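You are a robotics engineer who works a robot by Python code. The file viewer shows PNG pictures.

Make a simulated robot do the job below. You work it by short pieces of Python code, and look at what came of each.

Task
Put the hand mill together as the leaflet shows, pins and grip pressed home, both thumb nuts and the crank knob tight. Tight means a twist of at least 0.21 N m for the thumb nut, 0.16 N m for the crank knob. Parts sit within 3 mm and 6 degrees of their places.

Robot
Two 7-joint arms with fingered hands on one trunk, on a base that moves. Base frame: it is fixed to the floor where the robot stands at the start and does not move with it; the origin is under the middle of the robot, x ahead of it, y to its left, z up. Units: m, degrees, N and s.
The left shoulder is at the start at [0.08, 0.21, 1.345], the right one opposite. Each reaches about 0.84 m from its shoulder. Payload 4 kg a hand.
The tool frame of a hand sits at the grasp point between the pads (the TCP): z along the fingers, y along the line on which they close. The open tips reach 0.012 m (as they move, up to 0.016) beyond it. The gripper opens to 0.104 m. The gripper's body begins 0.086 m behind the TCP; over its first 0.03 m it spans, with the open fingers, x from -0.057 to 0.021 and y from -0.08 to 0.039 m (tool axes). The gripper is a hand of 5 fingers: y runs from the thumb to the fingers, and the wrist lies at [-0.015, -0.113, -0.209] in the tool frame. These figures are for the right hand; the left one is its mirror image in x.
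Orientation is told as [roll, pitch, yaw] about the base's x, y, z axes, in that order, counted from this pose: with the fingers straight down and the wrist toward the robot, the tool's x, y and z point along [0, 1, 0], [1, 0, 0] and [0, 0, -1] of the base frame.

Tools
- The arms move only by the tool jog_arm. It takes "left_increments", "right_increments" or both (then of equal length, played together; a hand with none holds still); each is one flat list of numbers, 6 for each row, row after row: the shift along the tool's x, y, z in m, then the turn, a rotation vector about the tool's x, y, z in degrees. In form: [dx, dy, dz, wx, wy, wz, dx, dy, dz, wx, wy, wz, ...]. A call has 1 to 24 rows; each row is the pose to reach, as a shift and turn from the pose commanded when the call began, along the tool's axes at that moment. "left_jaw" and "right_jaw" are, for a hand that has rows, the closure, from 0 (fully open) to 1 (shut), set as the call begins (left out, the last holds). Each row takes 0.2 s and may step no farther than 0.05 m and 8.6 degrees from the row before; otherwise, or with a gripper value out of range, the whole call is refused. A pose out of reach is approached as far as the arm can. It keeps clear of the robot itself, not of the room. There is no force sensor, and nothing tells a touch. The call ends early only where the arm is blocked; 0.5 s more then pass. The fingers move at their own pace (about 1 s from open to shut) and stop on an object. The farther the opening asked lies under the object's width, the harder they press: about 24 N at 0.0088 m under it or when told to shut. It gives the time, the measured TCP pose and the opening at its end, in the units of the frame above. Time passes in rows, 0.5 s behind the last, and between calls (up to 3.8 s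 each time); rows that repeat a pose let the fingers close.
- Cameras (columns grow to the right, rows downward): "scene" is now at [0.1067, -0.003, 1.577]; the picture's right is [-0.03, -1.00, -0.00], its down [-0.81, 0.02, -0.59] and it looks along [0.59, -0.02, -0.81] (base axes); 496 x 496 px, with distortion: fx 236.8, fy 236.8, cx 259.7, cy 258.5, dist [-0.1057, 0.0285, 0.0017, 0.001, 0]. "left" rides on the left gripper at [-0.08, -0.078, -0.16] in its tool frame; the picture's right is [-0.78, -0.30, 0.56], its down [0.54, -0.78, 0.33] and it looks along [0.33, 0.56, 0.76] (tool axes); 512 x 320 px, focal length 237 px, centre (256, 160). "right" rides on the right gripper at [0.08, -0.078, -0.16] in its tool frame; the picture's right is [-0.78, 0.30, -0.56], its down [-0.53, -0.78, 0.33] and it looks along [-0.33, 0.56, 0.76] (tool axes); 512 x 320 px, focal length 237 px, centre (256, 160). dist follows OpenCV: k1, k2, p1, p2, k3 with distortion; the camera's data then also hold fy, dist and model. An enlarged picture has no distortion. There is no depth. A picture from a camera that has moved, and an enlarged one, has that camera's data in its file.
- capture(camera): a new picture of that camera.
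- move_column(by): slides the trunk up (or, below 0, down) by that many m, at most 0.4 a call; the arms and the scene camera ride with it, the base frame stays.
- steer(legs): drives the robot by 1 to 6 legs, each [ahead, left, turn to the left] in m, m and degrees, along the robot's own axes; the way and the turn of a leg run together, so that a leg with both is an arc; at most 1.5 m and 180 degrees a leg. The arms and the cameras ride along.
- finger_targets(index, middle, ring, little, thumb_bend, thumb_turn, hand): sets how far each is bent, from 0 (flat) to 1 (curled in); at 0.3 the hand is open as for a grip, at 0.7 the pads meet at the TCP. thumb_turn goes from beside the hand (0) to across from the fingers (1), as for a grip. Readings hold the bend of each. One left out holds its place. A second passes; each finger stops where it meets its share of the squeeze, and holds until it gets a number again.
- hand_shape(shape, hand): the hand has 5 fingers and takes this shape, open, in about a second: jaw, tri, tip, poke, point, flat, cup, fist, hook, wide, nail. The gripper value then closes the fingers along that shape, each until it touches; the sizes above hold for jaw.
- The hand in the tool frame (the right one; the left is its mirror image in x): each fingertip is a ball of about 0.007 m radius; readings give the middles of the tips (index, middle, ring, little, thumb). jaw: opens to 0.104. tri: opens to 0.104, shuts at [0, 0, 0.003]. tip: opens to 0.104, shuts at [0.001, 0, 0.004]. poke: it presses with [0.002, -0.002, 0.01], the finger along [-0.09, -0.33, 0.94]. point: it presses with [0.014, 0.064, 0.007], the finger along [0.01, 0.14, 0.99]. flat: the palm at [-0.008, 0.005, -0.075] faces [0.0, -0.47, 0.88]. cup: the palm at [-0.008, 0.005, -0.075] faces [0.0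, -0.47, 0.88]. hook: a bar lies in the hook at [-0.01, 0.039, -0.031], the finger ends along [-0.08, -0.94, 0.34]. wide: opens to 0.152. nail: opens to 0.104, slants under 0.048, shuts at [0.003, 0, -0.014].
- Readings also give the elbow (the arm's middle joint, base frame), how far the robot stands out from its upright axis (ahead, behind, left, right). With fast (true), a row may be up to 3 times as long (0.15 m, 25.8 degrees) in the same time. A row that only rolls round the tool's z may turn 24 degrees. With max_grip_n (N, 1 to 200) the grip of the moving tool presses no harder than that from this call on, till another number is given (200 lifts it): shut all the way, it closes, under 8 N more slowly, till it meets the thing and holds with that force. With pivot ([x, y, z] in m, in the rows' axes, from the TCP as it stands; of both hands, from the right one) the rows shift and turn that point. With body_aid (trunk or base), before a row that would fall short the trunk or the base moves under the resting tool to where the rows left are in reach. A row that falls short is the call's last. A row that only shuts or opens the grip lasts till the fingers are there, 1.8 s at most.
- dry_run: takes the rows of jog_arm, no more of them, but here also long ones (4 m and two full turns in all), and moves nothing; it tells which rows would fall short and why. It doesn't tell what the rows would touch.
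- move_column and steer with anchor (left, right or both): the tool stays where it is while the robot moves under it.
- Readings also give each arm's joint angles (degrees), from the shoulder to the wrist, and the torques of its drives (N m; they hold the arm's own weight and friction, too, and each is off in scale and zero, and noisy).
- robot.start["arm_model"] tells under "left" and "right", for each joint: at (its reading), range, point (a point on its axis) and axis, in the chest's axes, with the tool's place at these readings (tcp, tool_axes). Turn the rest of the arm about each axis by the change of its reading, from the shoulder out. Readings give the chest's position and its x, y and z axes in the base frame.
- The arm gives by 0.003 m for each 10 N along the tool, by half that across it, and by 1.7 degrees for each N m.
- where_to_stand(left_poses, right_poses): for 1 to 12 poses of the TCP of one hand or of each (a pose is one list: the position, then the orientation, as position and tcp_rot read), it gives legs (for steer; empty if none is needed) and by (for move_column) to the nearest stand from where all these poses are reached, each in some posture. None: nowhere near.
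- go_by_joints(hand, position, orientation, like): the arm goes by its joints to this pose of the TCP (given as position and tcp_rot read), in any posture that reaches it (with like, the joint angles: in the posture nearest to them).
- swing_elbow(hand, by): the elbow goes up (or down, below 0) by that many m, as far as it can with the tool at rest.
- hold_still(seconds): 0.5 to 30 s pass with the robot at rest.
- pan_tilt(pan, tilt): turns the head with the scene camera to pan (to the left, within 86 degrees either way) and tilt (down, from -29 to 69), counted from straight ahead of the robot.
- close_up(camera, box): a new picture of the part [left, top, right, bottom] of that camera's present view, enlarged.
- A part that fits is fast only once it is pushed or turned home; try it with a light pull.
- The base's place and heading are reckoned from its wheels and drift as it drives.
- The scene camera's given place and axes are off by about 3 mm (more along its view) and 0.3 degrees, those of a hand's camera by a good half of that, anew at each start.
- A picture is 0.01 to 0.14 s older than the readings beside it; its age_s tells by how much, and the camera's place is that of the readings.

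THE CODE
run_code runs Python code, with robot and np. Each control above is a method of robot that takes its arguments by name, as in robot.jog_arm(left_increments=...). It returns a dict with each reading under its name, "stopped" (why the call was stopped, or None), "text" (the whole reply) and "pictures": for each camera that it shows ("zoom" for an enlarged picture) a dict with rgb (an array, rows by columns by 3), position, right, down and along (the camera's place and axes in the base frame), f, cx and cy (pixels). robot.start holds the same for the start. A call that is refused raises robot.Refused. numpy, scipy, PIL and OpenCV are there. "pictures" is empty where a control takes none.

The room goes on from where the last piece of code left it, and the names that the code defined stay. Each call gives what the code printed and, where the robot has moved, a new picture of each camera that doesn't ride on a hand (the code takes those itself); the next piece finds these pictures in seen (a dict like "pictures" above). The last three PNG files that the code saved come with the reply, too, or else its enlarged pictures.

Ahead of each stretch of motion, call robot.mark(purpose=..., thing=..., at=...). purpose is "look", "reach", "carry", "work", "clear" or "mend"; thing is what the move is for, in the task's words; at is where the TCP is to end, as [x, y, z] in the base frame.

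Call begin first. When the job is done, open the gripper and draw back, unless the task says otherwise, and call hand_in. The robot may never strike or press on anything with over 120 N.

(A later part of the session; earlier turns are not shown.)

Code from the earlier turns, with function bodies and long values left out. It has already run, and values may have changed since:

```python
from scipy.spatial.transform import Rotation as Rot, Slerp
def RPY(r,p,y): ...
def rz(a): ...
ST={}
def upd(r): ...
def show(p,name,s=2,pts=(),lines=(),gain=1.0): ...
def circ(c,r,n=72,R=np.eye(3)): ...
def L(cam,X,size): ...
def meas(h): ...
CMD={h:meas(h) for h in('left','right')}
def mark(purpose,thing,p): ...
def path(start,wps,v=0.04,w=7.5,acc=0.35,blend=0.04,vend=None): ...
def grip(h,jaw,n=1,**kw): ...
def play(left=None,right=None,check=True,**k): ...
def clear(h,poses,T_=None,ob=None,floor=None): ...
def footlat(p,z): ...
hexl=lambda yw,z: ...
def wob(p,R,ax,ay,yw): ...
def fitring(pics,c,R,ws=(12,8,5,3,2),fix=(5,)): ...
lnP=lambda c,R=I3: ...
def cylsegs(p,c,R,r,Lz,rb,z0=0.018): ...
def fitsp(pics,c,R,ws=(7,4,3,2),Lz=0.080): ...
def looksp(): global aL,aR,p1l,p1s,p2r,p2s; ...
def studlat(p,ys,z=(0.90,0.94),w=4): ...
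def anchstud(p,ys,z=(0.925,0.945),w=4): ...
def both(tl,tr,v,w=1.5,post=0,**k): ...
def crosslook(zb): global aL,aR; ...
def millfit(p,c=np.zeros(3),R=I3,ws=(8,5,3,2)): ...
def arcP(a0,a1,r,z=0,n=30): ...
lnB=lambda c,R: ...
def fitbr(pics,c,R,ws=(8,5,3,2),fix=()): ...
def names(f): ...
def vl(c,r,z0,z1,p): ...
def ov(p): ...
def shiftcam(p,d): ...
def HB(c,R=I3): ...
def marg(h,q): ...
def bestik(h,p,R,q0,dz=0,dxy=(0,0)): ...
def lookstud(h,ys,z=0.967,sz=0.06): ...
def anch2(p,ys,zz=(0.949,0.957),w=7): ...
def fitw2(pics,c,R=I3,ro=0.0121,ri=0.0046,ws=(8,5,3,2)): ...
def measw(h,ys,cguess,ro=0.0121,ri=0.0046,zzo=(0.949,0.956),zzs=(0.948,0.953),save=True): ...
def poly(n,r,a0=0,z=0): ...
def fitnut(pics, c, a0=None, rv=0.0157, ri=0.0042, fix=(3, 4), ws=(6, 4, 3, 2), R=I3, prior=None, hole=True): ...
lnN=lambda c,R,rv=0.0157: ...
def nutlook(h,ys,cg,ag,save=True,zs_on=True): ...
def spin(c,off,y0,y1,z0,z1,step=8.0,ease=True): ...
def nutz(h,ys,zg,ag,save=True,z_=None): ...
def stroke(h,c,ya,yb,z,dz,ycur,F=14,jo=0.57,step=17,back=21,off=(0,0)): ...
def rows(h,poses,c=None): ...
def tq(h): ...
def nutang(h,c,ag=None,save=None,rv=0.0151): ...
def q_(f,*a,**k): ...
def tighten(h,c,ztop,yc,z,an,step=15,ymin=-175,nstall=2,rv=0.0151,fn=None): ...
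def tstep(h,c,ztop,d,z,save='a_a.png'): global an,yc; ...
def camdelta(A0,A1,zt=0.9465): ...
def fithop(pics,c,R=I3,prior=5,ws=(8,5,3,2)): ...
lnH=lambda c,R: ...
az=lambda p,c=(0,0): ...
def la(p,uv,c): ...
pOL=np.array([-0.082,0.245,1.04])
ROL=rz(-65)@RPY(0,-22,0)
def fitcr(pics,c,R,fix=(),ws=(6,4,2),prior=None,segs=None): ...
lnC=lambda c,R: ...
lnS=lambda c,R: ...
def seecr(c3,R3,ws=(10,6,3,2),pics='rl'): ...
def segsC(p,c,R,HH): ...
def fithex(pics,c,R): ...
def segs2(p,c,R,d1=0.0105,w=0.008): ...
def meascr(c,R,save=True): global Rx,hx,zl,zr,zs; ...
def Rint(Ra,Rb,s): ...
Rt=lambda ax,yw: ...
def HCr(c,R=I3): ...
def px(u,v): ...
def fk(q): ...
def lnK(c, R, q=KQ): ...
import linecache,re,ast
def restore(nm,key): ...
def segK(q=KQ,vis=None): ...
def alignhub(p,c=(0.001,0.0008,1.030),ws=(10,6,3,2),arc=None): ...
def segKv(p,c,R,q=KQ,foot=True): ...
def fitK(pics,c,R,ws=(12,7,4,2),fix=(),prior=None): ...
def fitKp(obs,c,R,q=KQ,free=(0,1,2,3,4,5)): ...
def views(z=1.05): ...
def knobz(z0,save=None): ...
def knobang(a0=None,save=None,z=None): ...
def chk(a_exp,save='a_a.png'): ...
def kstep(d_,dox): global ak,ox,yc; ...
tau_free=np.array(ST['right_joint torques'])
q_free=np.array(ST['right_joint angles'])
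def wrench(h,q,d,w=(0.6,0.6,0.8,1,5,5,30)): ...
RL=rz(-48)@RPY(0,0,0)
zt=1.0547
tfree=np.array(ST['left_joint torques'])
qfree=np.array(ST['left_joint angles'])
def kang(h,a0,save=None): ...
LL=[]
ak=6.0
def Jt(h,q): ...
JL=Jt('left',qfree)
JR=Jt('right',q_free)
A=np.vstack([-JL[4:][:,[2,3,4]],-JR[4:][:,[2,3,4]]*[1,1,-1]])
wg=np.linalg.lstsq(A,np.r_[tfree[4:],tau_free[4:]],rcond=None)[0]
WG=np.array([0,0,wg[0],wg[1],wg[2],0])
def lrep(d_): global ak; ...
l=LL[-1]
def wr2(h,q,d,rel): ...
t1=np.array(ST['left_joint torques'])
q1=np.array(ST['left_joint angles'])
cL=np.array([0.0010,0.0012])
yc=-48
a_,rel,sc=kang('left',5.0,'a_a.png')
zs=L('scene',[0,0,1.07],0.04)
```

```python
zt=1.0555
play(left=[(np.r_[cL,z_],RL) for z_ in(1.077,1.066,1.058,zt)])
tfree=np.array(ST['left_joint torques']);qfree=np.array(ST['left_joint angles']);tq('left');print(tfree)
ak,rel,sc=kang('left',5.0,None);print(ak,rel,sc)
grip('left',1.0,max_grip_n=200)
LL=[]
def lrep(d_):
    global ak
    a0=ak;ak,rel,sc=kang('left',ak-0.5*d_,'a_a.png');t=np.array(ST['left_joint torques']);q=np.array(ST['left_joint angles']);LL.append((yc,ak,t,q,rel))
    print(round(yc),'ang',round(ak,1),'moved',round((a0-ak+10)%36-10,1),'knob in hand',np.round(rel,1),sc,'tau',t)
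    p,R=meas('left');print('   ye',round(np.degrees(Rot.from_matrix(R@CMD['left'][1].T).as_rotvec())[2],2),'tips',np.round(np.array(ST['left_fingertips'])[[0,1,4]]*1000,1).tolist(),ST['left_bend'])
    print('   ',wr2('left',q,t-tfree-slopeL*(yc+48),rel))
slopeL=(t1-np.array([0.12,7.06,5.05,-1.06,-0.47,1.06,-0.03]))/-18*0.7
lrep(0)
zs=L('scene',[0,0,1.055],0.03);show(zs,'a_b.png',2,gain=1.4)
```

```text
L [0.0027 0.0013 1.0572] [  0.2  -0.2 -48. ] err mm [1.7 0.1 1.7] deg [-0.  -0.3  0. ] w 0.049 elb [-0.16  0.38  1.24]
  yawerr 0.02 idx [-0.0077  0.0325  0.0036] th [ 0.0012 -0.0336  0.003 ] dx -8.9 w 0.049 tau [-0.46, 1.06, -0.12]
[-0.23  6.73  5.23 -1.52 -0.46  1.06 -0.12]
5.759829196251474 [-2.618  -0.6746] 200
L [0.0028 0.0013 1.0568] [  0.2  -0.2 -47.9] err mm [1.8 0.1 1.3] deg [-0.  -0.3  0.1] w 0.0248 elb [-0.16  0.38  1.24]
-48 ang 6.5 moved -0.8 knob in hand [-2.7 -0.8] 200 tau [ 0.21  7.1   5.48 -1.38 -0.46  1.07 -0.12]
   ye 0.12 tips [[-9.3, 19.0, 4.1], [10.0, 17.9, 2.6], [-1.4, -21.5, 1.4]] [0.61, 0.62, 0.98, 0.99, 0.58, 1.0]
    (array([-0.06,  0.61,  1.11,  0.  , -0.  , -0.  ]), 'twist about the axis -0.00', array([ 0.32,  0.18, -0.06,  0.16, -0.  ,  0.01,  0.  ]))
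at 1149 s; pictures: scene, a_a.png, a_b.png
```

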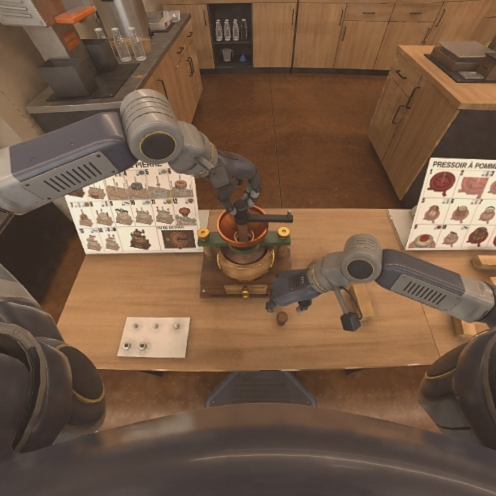

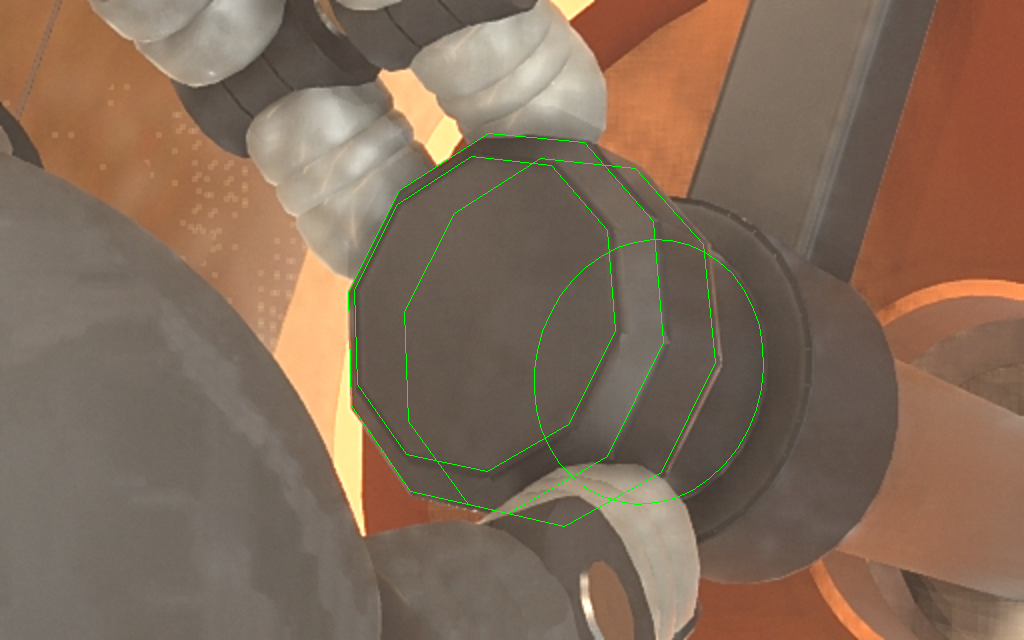

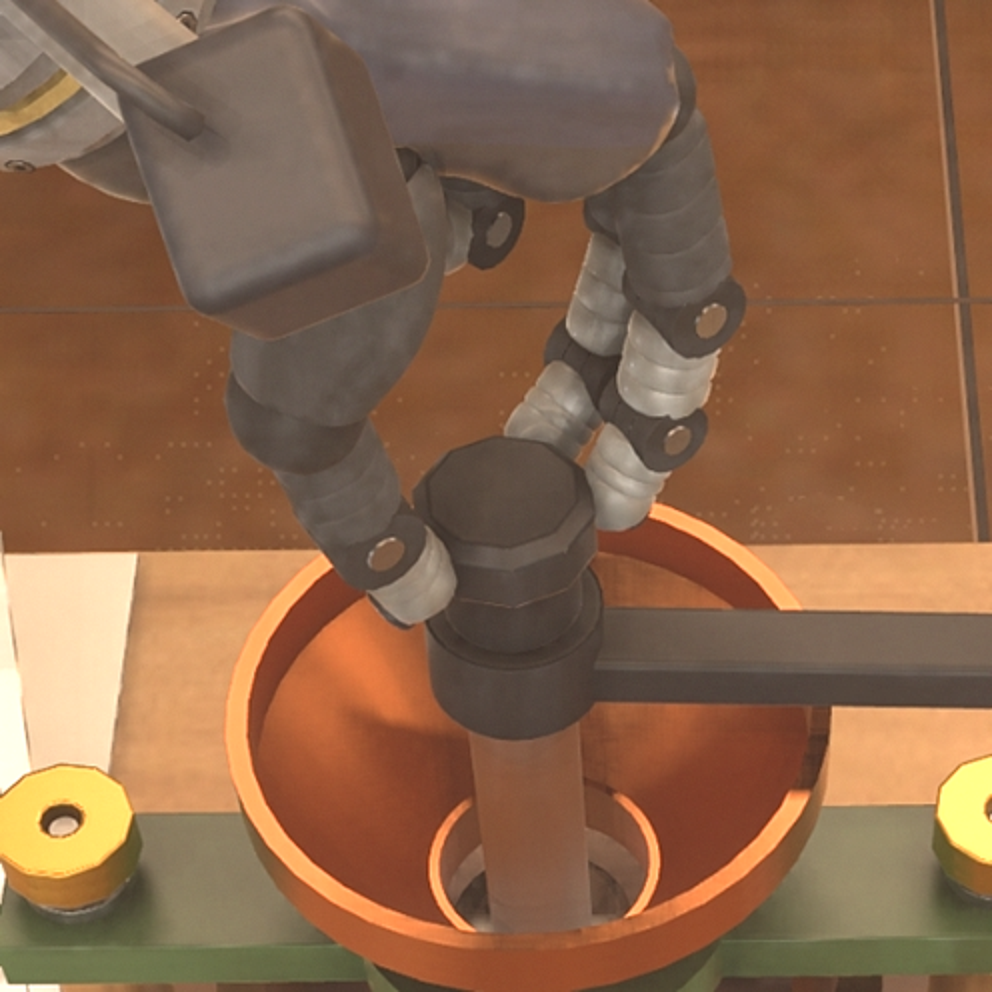

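```python
mark('work','crank knob',np.r_[cL,zt])
for k in range(2):
    play(left=spin(cL,(0,0),yc,yc-7,zt,zt,step=4,ease=False));yc-=7
    lrep(7)
```

```text
L [0.0034 0.0011 1.0564] [  0.   -0.1 -54.9] err mm [ 2.4 -0.1  0.9] deg [-0.1 -0.1  0.1] w 0.0233 elb [-0.16  0.38  1.22]
-55 ang 6.9 moved -0.4 knob in hand [-2.7 -0.1] 199 tau [-0.25  6.94  5.25 -0.52  0.63  0.88 -0.23]
   ye 0.12 tips [[-7.6, 19.7, 4.2], [9.1, 18.1, 2.8], [-4.8, -20.8, 3.6]] [0.6, 0.62, 1.0, 1.0, 0.59, 0.99]
    (array([ 3.31,  2.85,  1.62,  0.  ,  0.  , -0.25]), 'twist about the axis 0.24', array([ 0.75,  0.16, -0.32, -0.69,  0.07,  0.02, -0.  ]))
L [0.0034 0.0014 1.0577] [  0.3  -0.3 -61.4] err mm [2.4 0.2 2.2] deg [-0.1 -0.4  0.6] w 0.0231 elb [-0.16  0.38  1.22]
-62 ang 4.8 moved 2.1 knob in hand [-2.7  0.8] 199 tau [-0.86  6.71  4.81  0.47  1.35  0.89 -0.24]
   ye 0.62 tips [[-7.6, 19.7, 4.2], [8.2, 17.7, 3.1], [-4.8, -20.8, 3.6]] [0.6, 0.63, 1.0, 1.0, 0.59, 0.99]
    (array([ 5.95,  1.65,  0.71,  0.  ,  0.  , -0.37]), 'twist about the axis 0.36', array([ 1.15,  0.2 , -0.62, -0.74,  0.08,  0.03, -0.  ]))
at 1151 s; pictures: scene, a_a.png
```

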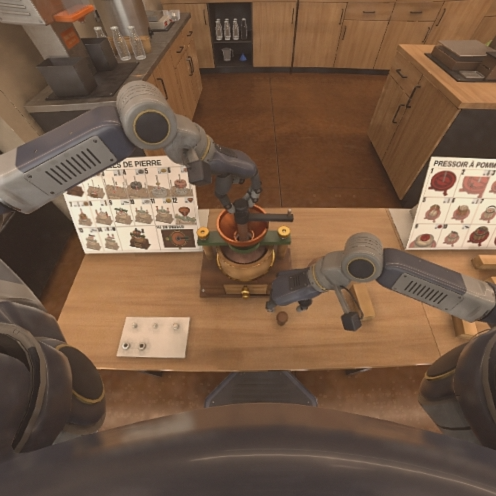

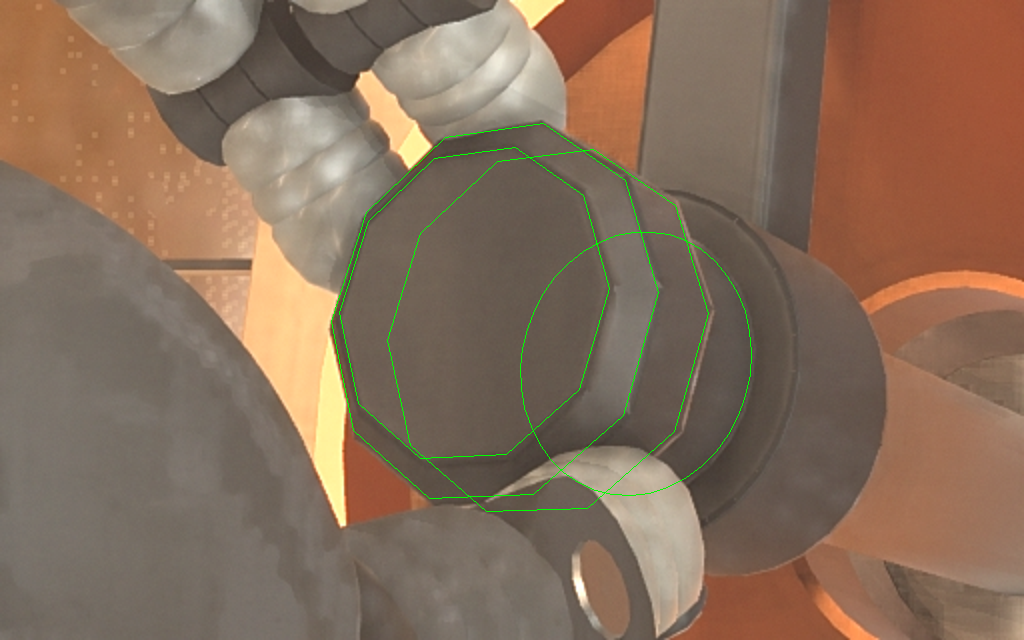

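```python
play(left=spin(cL,(0,0),yc,yc-7,zt,zt,step=4,ease=False));yc-=7
lrep(7)
```

```text
L [0.0046 0.0016 1.0573] [  0.3  -0.3 -68.2] err mm [3.6 0.4 1.8] deg [-0.2 -0.4  0.8] w 0.0225 elb [-0.15  0.38  1.2 ]
-69 ang 4.7 moved 0.2 knob in hand [-4.8  0.1] 199 tau [-1.24  6.62  4.63  0.93  1.86  0.07 -0.34]
   ye 0.82 tips [[-7.6, 19.7, 4.2], [9.3, 15.8, 4.4], [-4.5, -20.6, 3.1]] [0.6, 0.63, 1.0, 1.0, 0.59, 0.99]
    (array([ 7.67,  3.96,  1.11,  0.  ,  0.  , -0.53]), 'twist about the axis 0.51', array([ 0.47, -0.06, -0.47, -1.05,  0.08,  0.01, -0.  ]))
at 1152 s; pictures: scene, a_a.png
```

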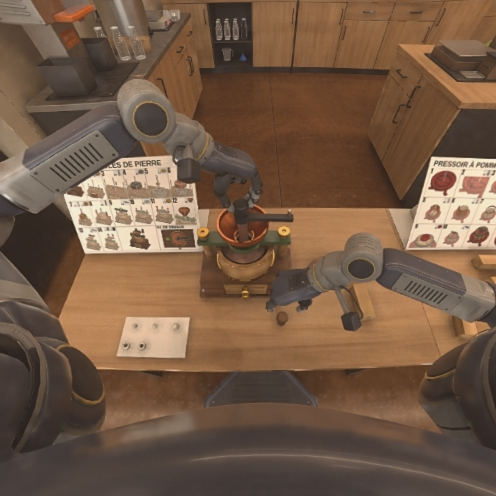

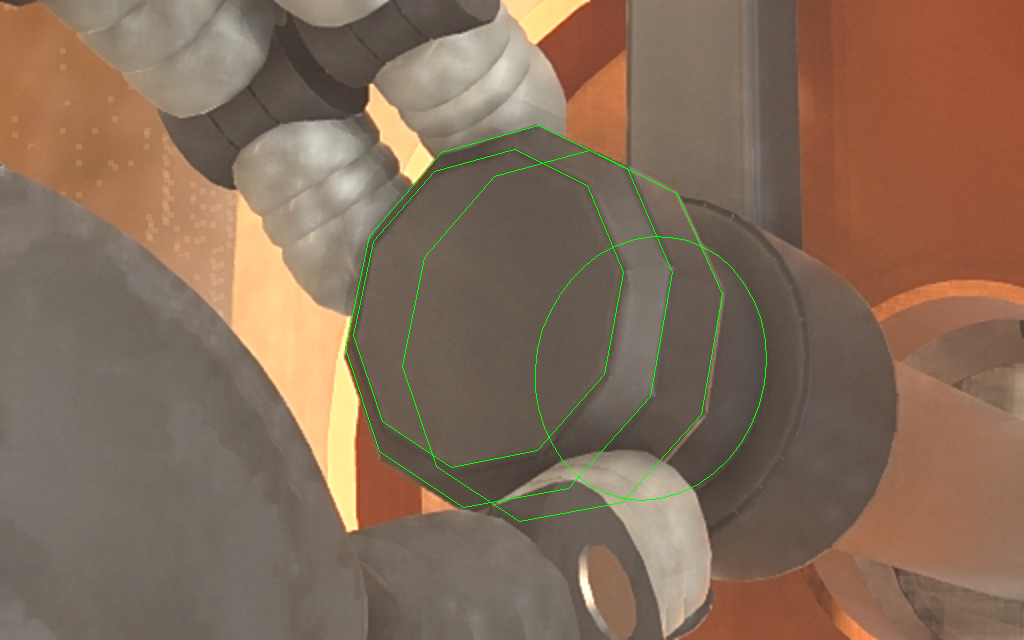

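```python
mark('clear','crank knob',np.r_[cL,1.10])
play(left=[CMD['left']],lj=0.52)
t1=np.array(ST['left_joint torques']);print(t1,wr2('left',LL[-1][3],LL[-1][2]-t1,LL[-1][4]));tq('left')
print(kang('left',5.0,None))
RN=rz(8)@RPY(0,0,0);cN=np.array([0.0,0.0977])
rim=circ([0.001,0.0008,0.999],0.0595,48)
OB2={'rim%d'%i:(rim[i],rim[i+1],0.002) for i in range(48)}
def clr(h,poses,ob,T_=None):
    b=clear(h,poses,T_=T_,ob=ob);o={}
    for k,v in b.items():
        kk=re.sub(r'\d+$','',k)
        if kk not in o or v[0]<o[kk][0]: o[kk]=v
    return o
OB2.update(knob=([0,0,1.02],[0,0,1.045],0.017),pin=([0,-0.1037,1.01],[0,-0.1037,1.0365],0.0036),arm=([0,0,1.015],[0,-0.108,1.015],0.009))
for yw in(15,8,0,-15,-25): print(yw,clr('left',[(np.r_[cN,z_],rz(yw)@RPY(0,0,0)) for z_ in(0.965,0.98,1.0)],OB2),bestik('left',np.r_[cN,0.965],rz(yw)@RPY(0,0,0),ST['left_joint angles']))
zn=L('scene',[0,0.0977,0.966],0.03);cn,Rn,an=fitnut([zn],np.array([0,0.0977,0.9666]),rv=0.0151,fix=(2,3,4),ws=(14,8,4,2));show(zn,'a_a.png',2,lines=lnN(cn,Rn,0.0151))
zn2=L('scene',[0,-0.0977,0.966],0.03);show(zn2,'a_b.png',2)
```

```text
L [0.0022 0.0011 1.0557] [  0.1  -0.3 -69.2] err mm [ 1.2 -0.1  0.2] deg [-0.2 -0.2 -0.2] w 0.0505 elb [-0.15  0.38  1.2 ]
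[ 0.14  7.58  5.27 -0.74  0.1   1.08 -0.08] (array([ 6.99,  4.11,  1.11,  0.  ,  0.01, -0.59]), 'twist about the axis 0.57', array([ 0.12, -0.46, -0.35, -1.47,  0.1 , -0.01, -0.  ]))
  yawerr -0.18 idx [-0.0089  0.0315  0.0036] th [ 0.0001 -0.0322  0.0024] dx -9.0 w 0.0505 tau [0.1, 1.08, -0.08]
(np.float64(5.713161332552686), array([-2.7077,  0.9557]), 200)
15 {'rim': (0.0201, 'thumb', 0), 'knob': (0.0597, 'thumb', 0), 'pin': (0.1234, 'cam', 0), 'arm': (0.0692, 'thumb', 0)} (25, array([ 40.,  97., -97., 118.,  56., -85.,  98.]), array([-0.15,  0.38,  1.22]))
8 {'rim': (0.025, 'thumb', 0), 'knob': (0.06, 'palm', 0), 'pin': (0.1339, 'cam', 0), 'arm': (0.0745, 'thumb', 0)} (25, array([ 43.,  97., -97., 119.,  55., -80.,  91.]), array([-0.16,  0.39,  1.22]))
0 {'rim': (0.0241, 'f0', 2), 'knob': (0.058, 'palm', 0), 'pin': (0.1471, 'cam', 0), 'arm': (0.0715, 'palm', 0)} (25, array([ 47.,  96., -96., 120.,  55., -74.,  82.]), array([-0.18,  0.4 ,  1.22]))
-15 {'rim': (0.014, 'f0', 0), 'knob': (0.0525, 'palm', 0), 'pin': (0.1688, 'palm', 0), 'arm': (0.0654, 'f0', 0)} (25, array([ 53.,  94., -95., 120.,  59., -63.,  61.]), array([-0.2 ,  0.42,  1.21]))
-25 {'rim': (0.0069, 'f0', 0), 'knob': (0.0492, 'palm', 0), 'pin': (0.1646, 'f0', 1), 'arm': (0.0593, 'f0', 0)} (25, array([ 57.,  92., -94., 118.,  64., -57.,  46.]), array([-0.22,  0.43,  1.2 ]))
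nut [0.0002 0.0979 0.9666] vertex 11.3 axis [0. 0.] 120
at 1153 s; pictures: scene, a_a.png, a_b.png
```

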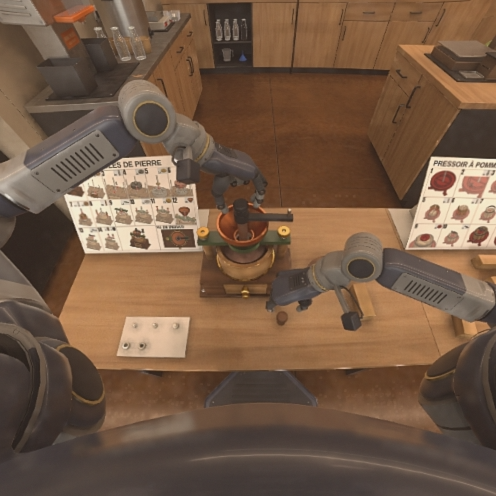

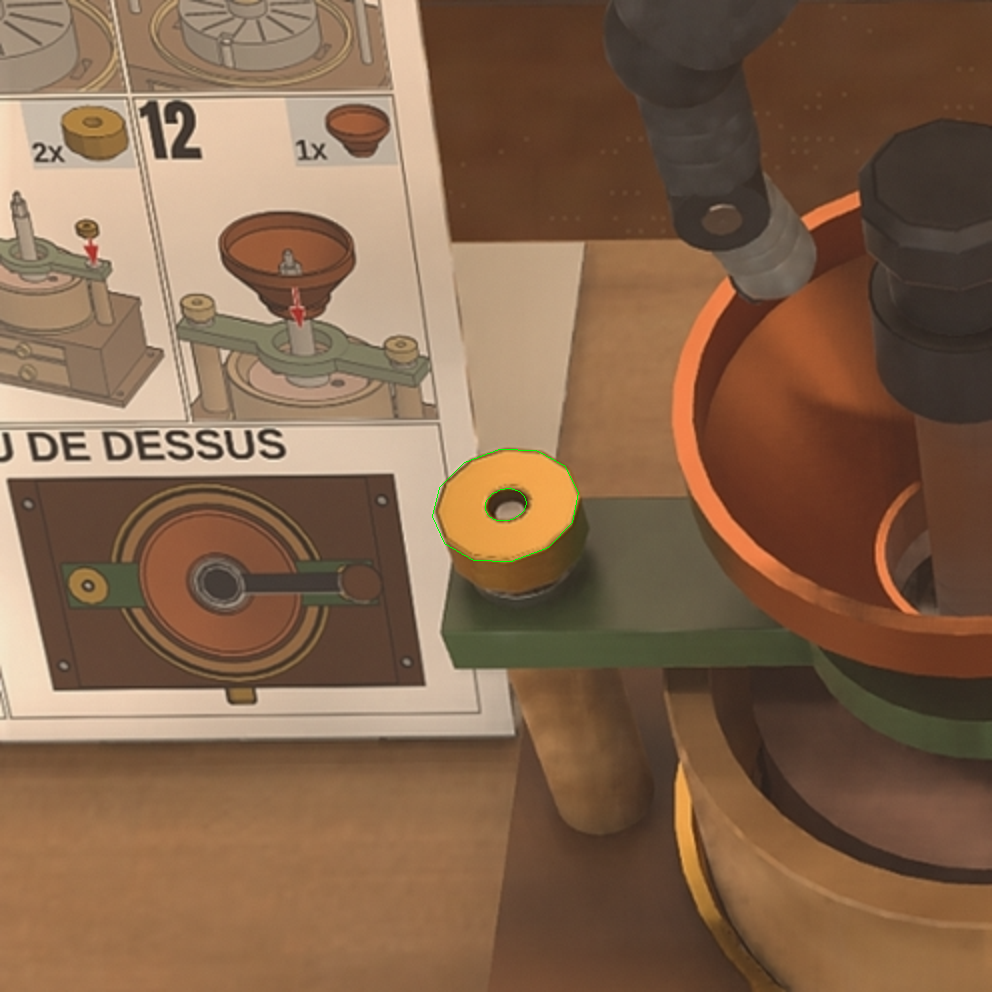

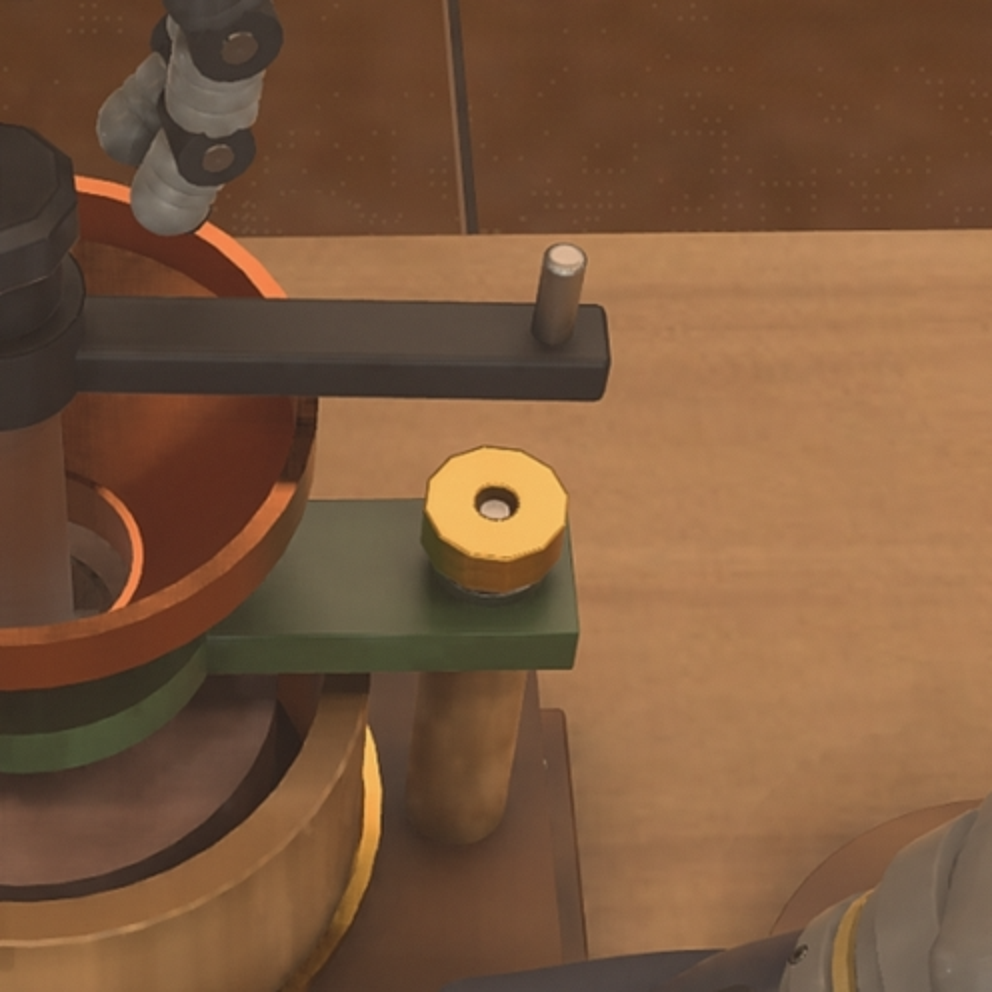

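```python
cN=np.array([0.0004,0.0984]);zt=0.9655;yc=15;RN=rz(yc)@RPY(0,0,0)
p,R=CMD['left']
ps=path(CMD['left'],[(p+[0,0,0.035],R),([0,0.05,1.10],rz(-25)@RPY(0,0,0)),([0.0,0.102,1.07],rz(8)@RPY(0,0,0)),(np.r_[cN+[0,0.002],1.02],RN),(np.r_[cN,0.985],RN)],0.03,7.5,blend=0.02)
print(len(ps),clr('left',ps,OB2))
mark('mend','thumb nut',np.r_[cN,zt])
play(left=ps,lj=0.54)
zn=L('left',[0,0.0977,0.9666],0.06);cn,Rn,an=fitnut([zn],np.array([0,0.0977,0.9666]),a0=11.3,rv=0.0151,fix=(2,3,4),ws=(14,8,4,2));show(zn,'a_a.png',2,lines=lnN(cn,Rn,0.0151))
pm,Rm_=meas('left');print(Rm_.T@(cn-pm),np.array(ST['left_fingertips'])[[0,1,4]])
zs=L('scene',[0,0.0977,0.98],0.05);show(zs,'a_b.png',2)
```

```text
18 {'rim': (0.0237, 'thumb', 17), 'knob': (0.0104, 'f0', 0), 'pin': (0.0649, 'f0', 0), 'arm': (0.0289, 'f0', 0)}
L [0.0019 0.0975 0.9844] [-0.1  0.1 14.5] err mm [ 1.5 -0.9 -0.6] deg [-0.1  0.1 -0.5] w 0.0481 elb [-0.16  0.38  1.21]
nut [0.0025 0.0974 0.9666] vertex 7.0 axis [0. 0.] 120
[-0.0002  0.0006  0.0178] [[-0.0093  0.0299  0.003 ]
 [ 0.009   0.0315  0.0039]
 [-0.0001 -0.0322  0.0029]]
at 1157 s; pictures: scene, a_a.png, a_b.png
```

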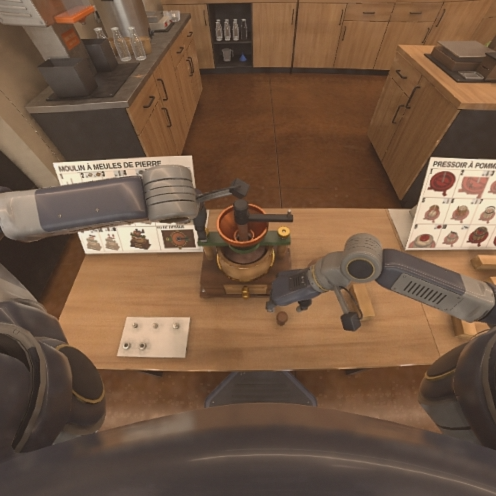

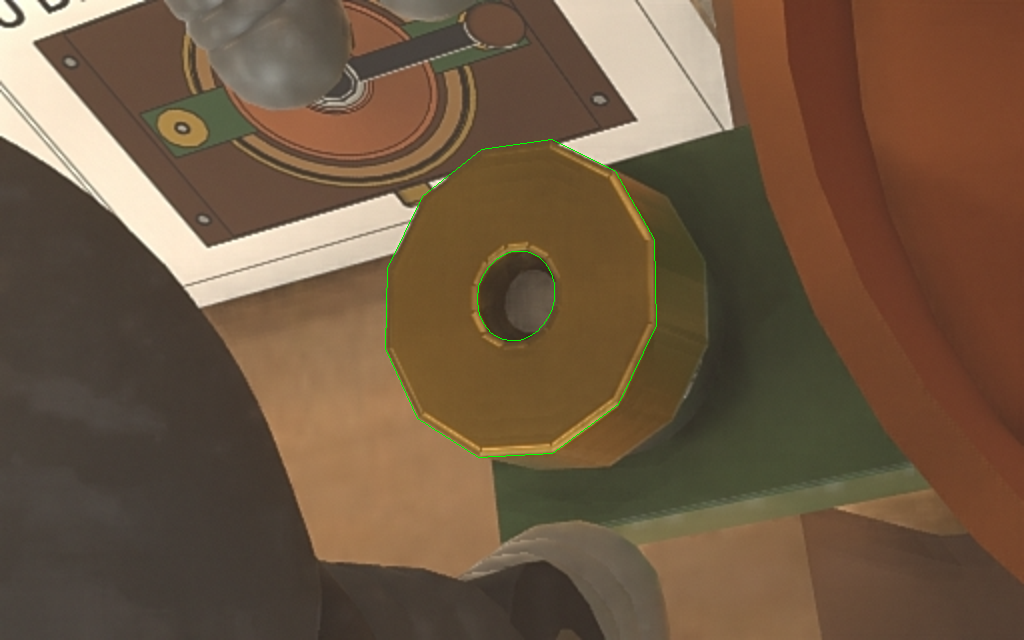

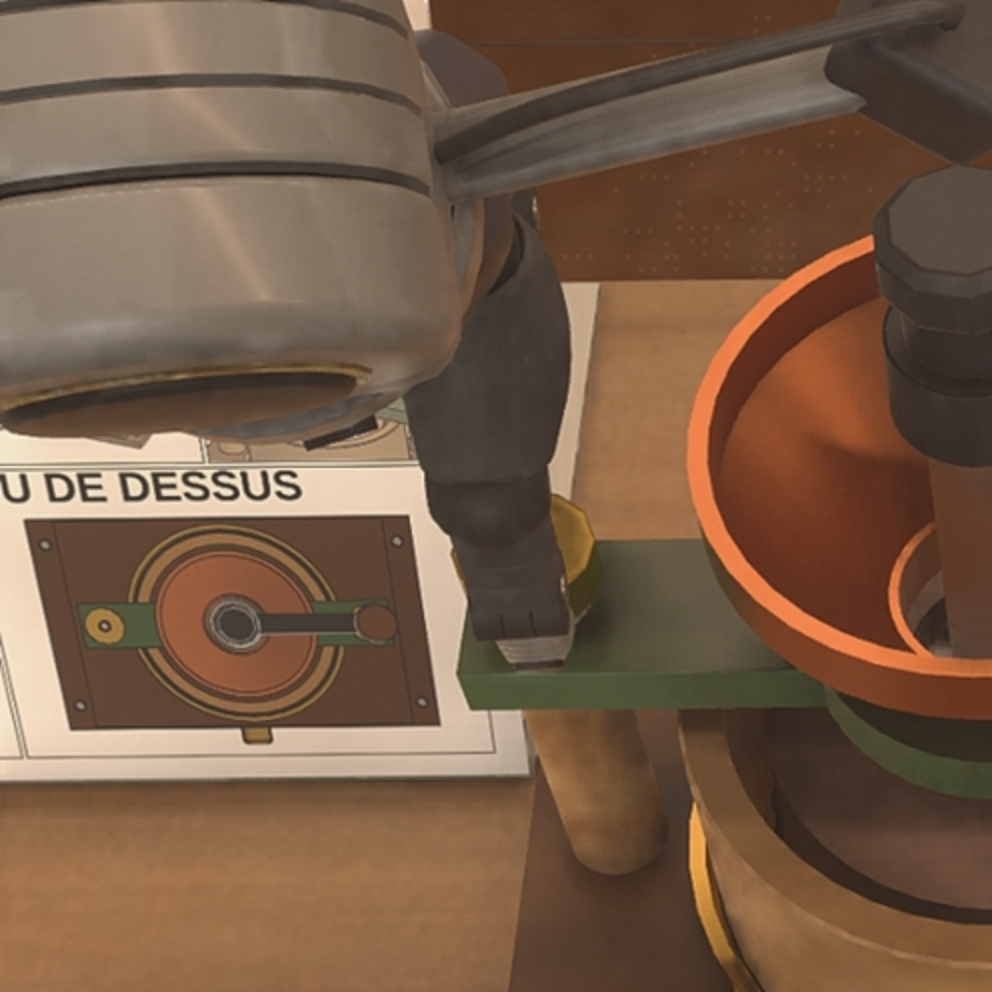

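```python
cN=cN+(RN@np.array([0.001,0.0008,0]))[:2]
play(left=[(np.r_[cN,z_],RN) for z_ in(0.979,0.971,0.967,zt)])
def nrep(h,c,d_,base,save='a_a.png'):
    global an
    a0=an;p=L(h,[c[0],c[1],0.9666],0.06)
    cn,Rn,a=q_(fitnut,[p],np.array([c[0],c[1],0.9666]),an-0.3*d_,0.0151,0.0042,(2,3,4),(14,8,4,2));an=a
    show(p,save,2,lines=lnN(cn,Rn,0.0151));pm,R=meas(h);rel=(R.T@(cn-pm))[:2]*1000
    t=np.array(ST[h+'_joint torques']);q=np.array(ST[h+'_joint angles']);NL.append((yc,an,t,q,rel))
    ye=np.degrees(Rot.from_matrix(R@CMD[h][1].T).as_rotvec())[2]
    print(round(yc),'ang',round(an,1),'moved',round(a0-an,1),'in hand',np.round(rel,1),'tau',t,'ye',round(ye,2),'tips',np.round(np.array(ST[h+'_fingertips'])[[0,1,4]]*1000,1).tolist())
    if base is not None:
        w_=wr2(h,q,t-base,rel);print('   ',w_);return -w_[0][5],np.linalg.norm((pm-CMD[h][0])[:2])
NL=[];an=7.0;nrep('left',cN,0,None);tfree=np.array(ST['left_joint torques'])
mark('work','thumb nut',np.r_[cN,zt])
grip('left',1.0,max_grip_n=200)
for k in range(2):
    play(left=spin(cN,(0,0),yc,yc-7,zt,zt,step=4,ease=False));yc-=7
    Tw,e=nrep('left',cN,7,tfree)
    if e>0.005: break
```

```text
L [0.0014 0.0992 0.9643] [-0.3  0.1 15.2] err mm [ 0.5 -0.3 -1.2] deg [-0.3  0.   0.2] w 0.0481 elb [-0.16  0.38  1.21]
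15 ang 6.9 moved 0.1 in hand [-1.9 -0.2] tau [ 0.11  6.77  4.26  0.04 -1.23 -0.25 -0.03] ye 0.22 tips [[-9.3, 29.9, 3.0], [9.0, 31.5, 3.9], [-0.1, -32.2, 2.9]]
L [0.0018 0.101  0.9665] [-0.3  0.1 15.2] err mm [0.9 1.5 1. ] deg [-0.3  0.   0.2] w 0.0184 elb [-0.16  0.38  1.2 ]
L [0.003  0.1014 0.9651] [-0.  -0.1  8.1] err mm [ 2.1  1.9 -0.4] deg [ 0.  -0.1  0.1] w 0.0177 elb [-0.17  0.4   1.21]
8 ang 7.1 moved -0.2 in hand [-3.6 -2.2] tau [-0.59  7.    5.34  0.79 -0.76  1.21 -0.1 ] ye 0.12 tips [[-9.3, 15.6, 4.2], [9.8, 13.0, 3.2], [-2.3, -18.9, 2.9]]
    (array([ 5.25,  1.3 , -0.78, -0.01,  0.  , -0.29]), 'twist about the axis 0.30', array([ 1.62,  1.33,  0.45, -0.65,  0.08,  0.05, -0.  ]))
L [0.0016 0.1016 0.966 ] [ 0.1 -0.1  1.5] err mm [0.7 2.1 0.5] deg [ 0.1 -0.1  0.5] w 0.0175 elb [-0.18  0.41  1.2 ]
1 ang 6.0 moved 1.1 in hand [-5.3  1.1] tau [-1.32  6.86  5.08  0.74 -0.8   1.62 -0.02] ye 0.52 tips [[-8.4, 17.1, 3.9], [9.4, 11.9, 3.3], [-5.1, -19.5, 2.6]]
    (array([ 7.23, -0.85, -2.12, -0.01,  0.  , -0.3 ]), 'twist about the axis 0.30', array([ 1.46,  1.54,  0.14, -0.62,  0.07,  0.06, -0.  ]))
at 1163 s; pictures: scene, a_a.png
```

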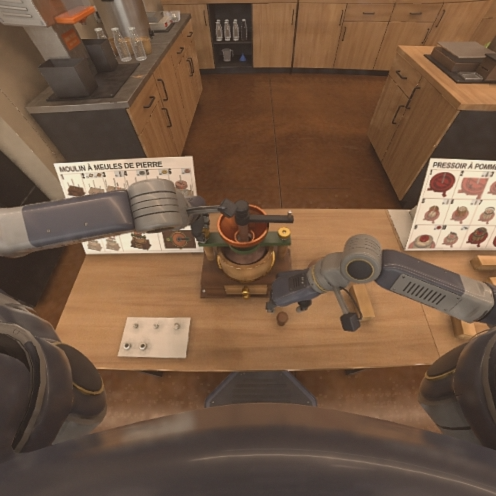

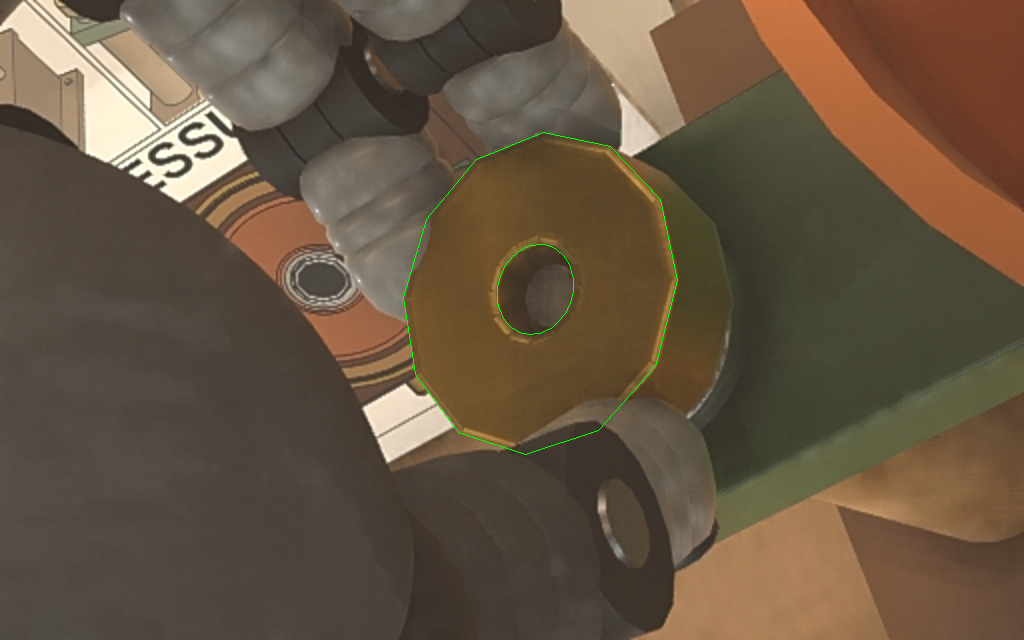

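```python
R=rz(yc-6)@RPY(0,0,0);cN2=cN-(R@np.array([0.002,0,0]))[:2]
play(left=[(np.r_[(cN+cN2)/2,zt],rz(yc-3)@RPY(0,0,0)),(np.r_[cN2,zt],R)]);yc-=6
nrep('left',cN,6,tfree)
mark('clear','thumb nut',np.r_[cN,1.04])
play(left=[CMD['left']],lj=0.54)
nrep('left',cN,0,None,'a_b.png');t1=NL[-1][2]
for l in NL[1:-1]:
    f_=(15-l[0])/(15-yc);print(l[0],wr2('left',l[3],l[2]-(tfree*(1-f_)+t1*f_),l[4]))
```

```text
L [0.0031 0.102  0.9659] [ 0.3 -0.2 -4.1] err mm [2.4 4.4 0.4] deg [ 0.3 -0.2  0.9] w 0.0176 elb [-0.19  0.41  1.21]
-5 ang 5.8 moved 0.3 in hand [-4.3 -1.1] tau [-2.37  6.23  5.66  1.15 -0.09  3.01 -0.16] ye 0.92 tips [[-8.4, 17.1, 3.9], [9.4, 11.9, 3.3], [-5.1, -18.4, 3.0]]
    (array([12.61, -1.9 , -4.76, -0.03,  0.  , -0.7 ]), 'twist about the axis 0.72', array([ 2.85,  2.31,  0.68, -1.75,  0.18,  0.11, -0.  ]))
L [0.0019 0.098  0.9654] [ 0.  -0.1 -5.1] err mm [ 1.2  0.4 -0.1] deg [-0.  -0.1 -0.1] w 0.049 elb [-0.19  0.41  1.2 ]
-5 ang 6.3 moved -0.6 in hand [-0.4 -0.5] tau [ 0.36  7.02  4.72 -0.48 -1.07  0.22 -0.07] ye -0.08 tips [[-9.0, 31.8, 4.7], [8.7, 32.3, 4.1], [-1.4, -32.5, 3.1]]
8 (array([ 4.67,  1.47, -0.23, -0.01,  0.  , -0.25]), 'twist about the axis 0.25', array([ 1.31,  1.07,  0.26, -0.41,  0.05,  0.04, -0.  ]))
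1 (array([ 6.04, -0.35, -1.1 , -0.  ,  0.  , -0.21]), 'twist about the axis 0.21', array([ 0.81,  1.04, -0.23, -0.12,  0.02,  0.03, -0.  ]))
-5 (array([10.94, -1.09, -3.54, -0.01,  0.  , -0.57]), 'twist about the axis 0.59', array([ 1.89,  1.64,  0.22, -0.99,  0.11,  0.07, -0.  ]))
at 1165 s; pictures: scene, a_a.png, a_b.png
```

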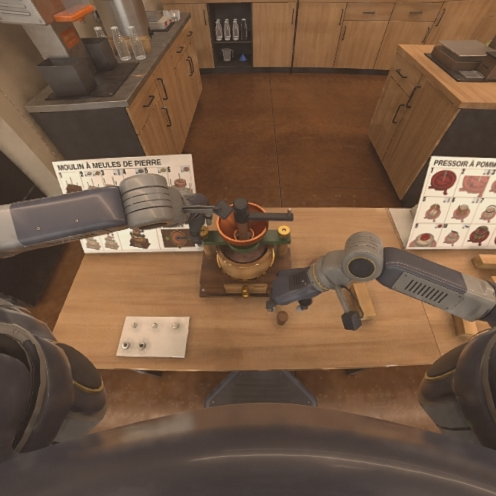

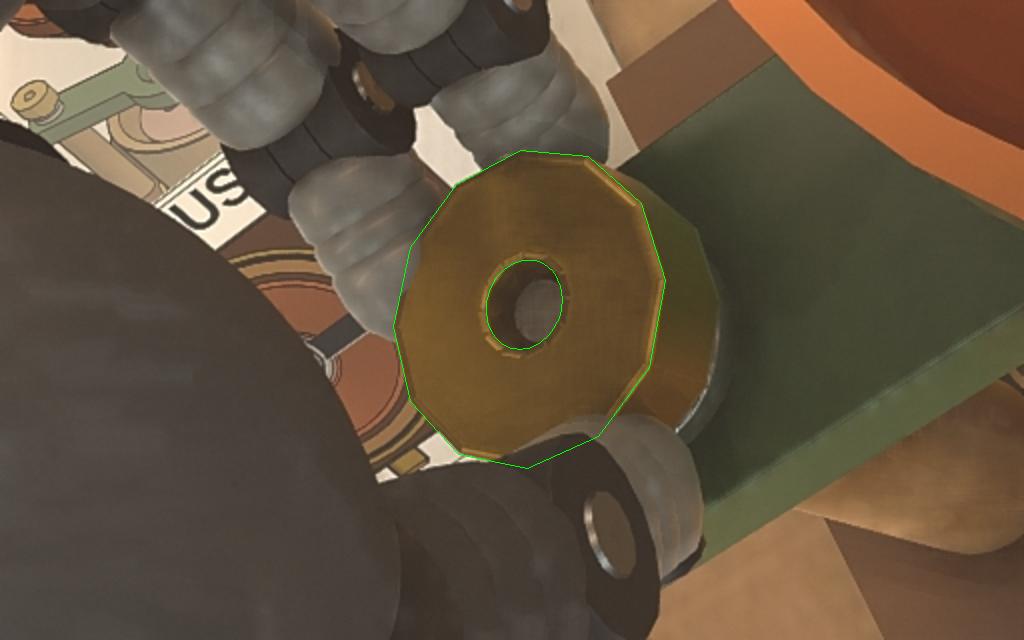

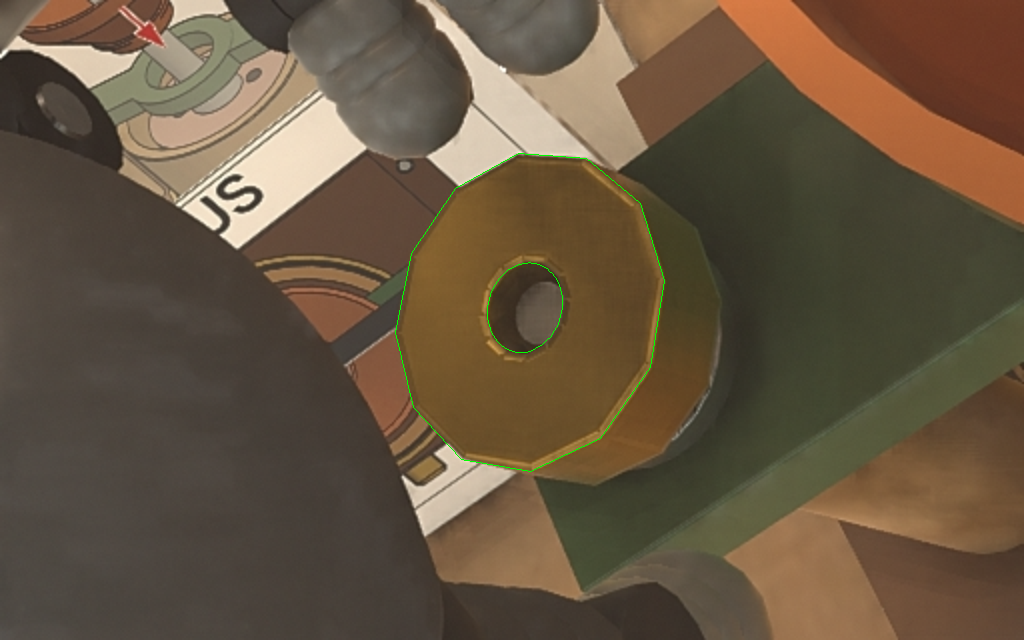

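```python
p,R=CMD['left']
pl_=path(CMD['left'],[(p+[0,0.004,0.05],R),([-0.03,0.16,1.045],rz(-25)@RPY(0,-8,0)),(pOL,ROL)],0.035,7.5,blend=0.02)
print(len(pl_),clr('left',pl_,OB2))
mark('clear','thumb nut',pOL)
play(left=pl_[:],lj=0.45)
mark('mend','thumb nut',[0,-0.0977,0.9665])
upd(robot.hand_shape(shape='jaw',hand='right'))
print(np.array(ST['right_fingertips']))
zl=L('left',[0,-0.1037,1.025],0.06);zs=L('scene',[0,-0.1037,1.02],0.03)
show(zl,'a_a.png',2);show(zs,'a_b.png',2)
```

```text
13 {'rim': (0.0221, 'f0', 0), 'knob': (0.0579, 'palm', 0), 'pin': (0.162, 'cam', 0), 'arm': (0.0734, 'f0', 0)}
L [-0.0827  0.2448  1.0396] [  0.1 -22.1 -65.1] err mm [-0.7 -0.2 -0.4] deg [-0.1 -0.1 -0. ] w 0.0564 elb [-0.42  0.44  1.06]
[[ 0.0059  0.0571  0.003 ]
 [-0.0116  0.0549  0.0035]
 [-0.0285  0.0544  0.0011]
 [-0.0428  0.0457 -0.0142]
 [-0.0004 -0.0592  0.002 ]]
at 1170 s; pictures: scene, a_a.png, a_b.png
```

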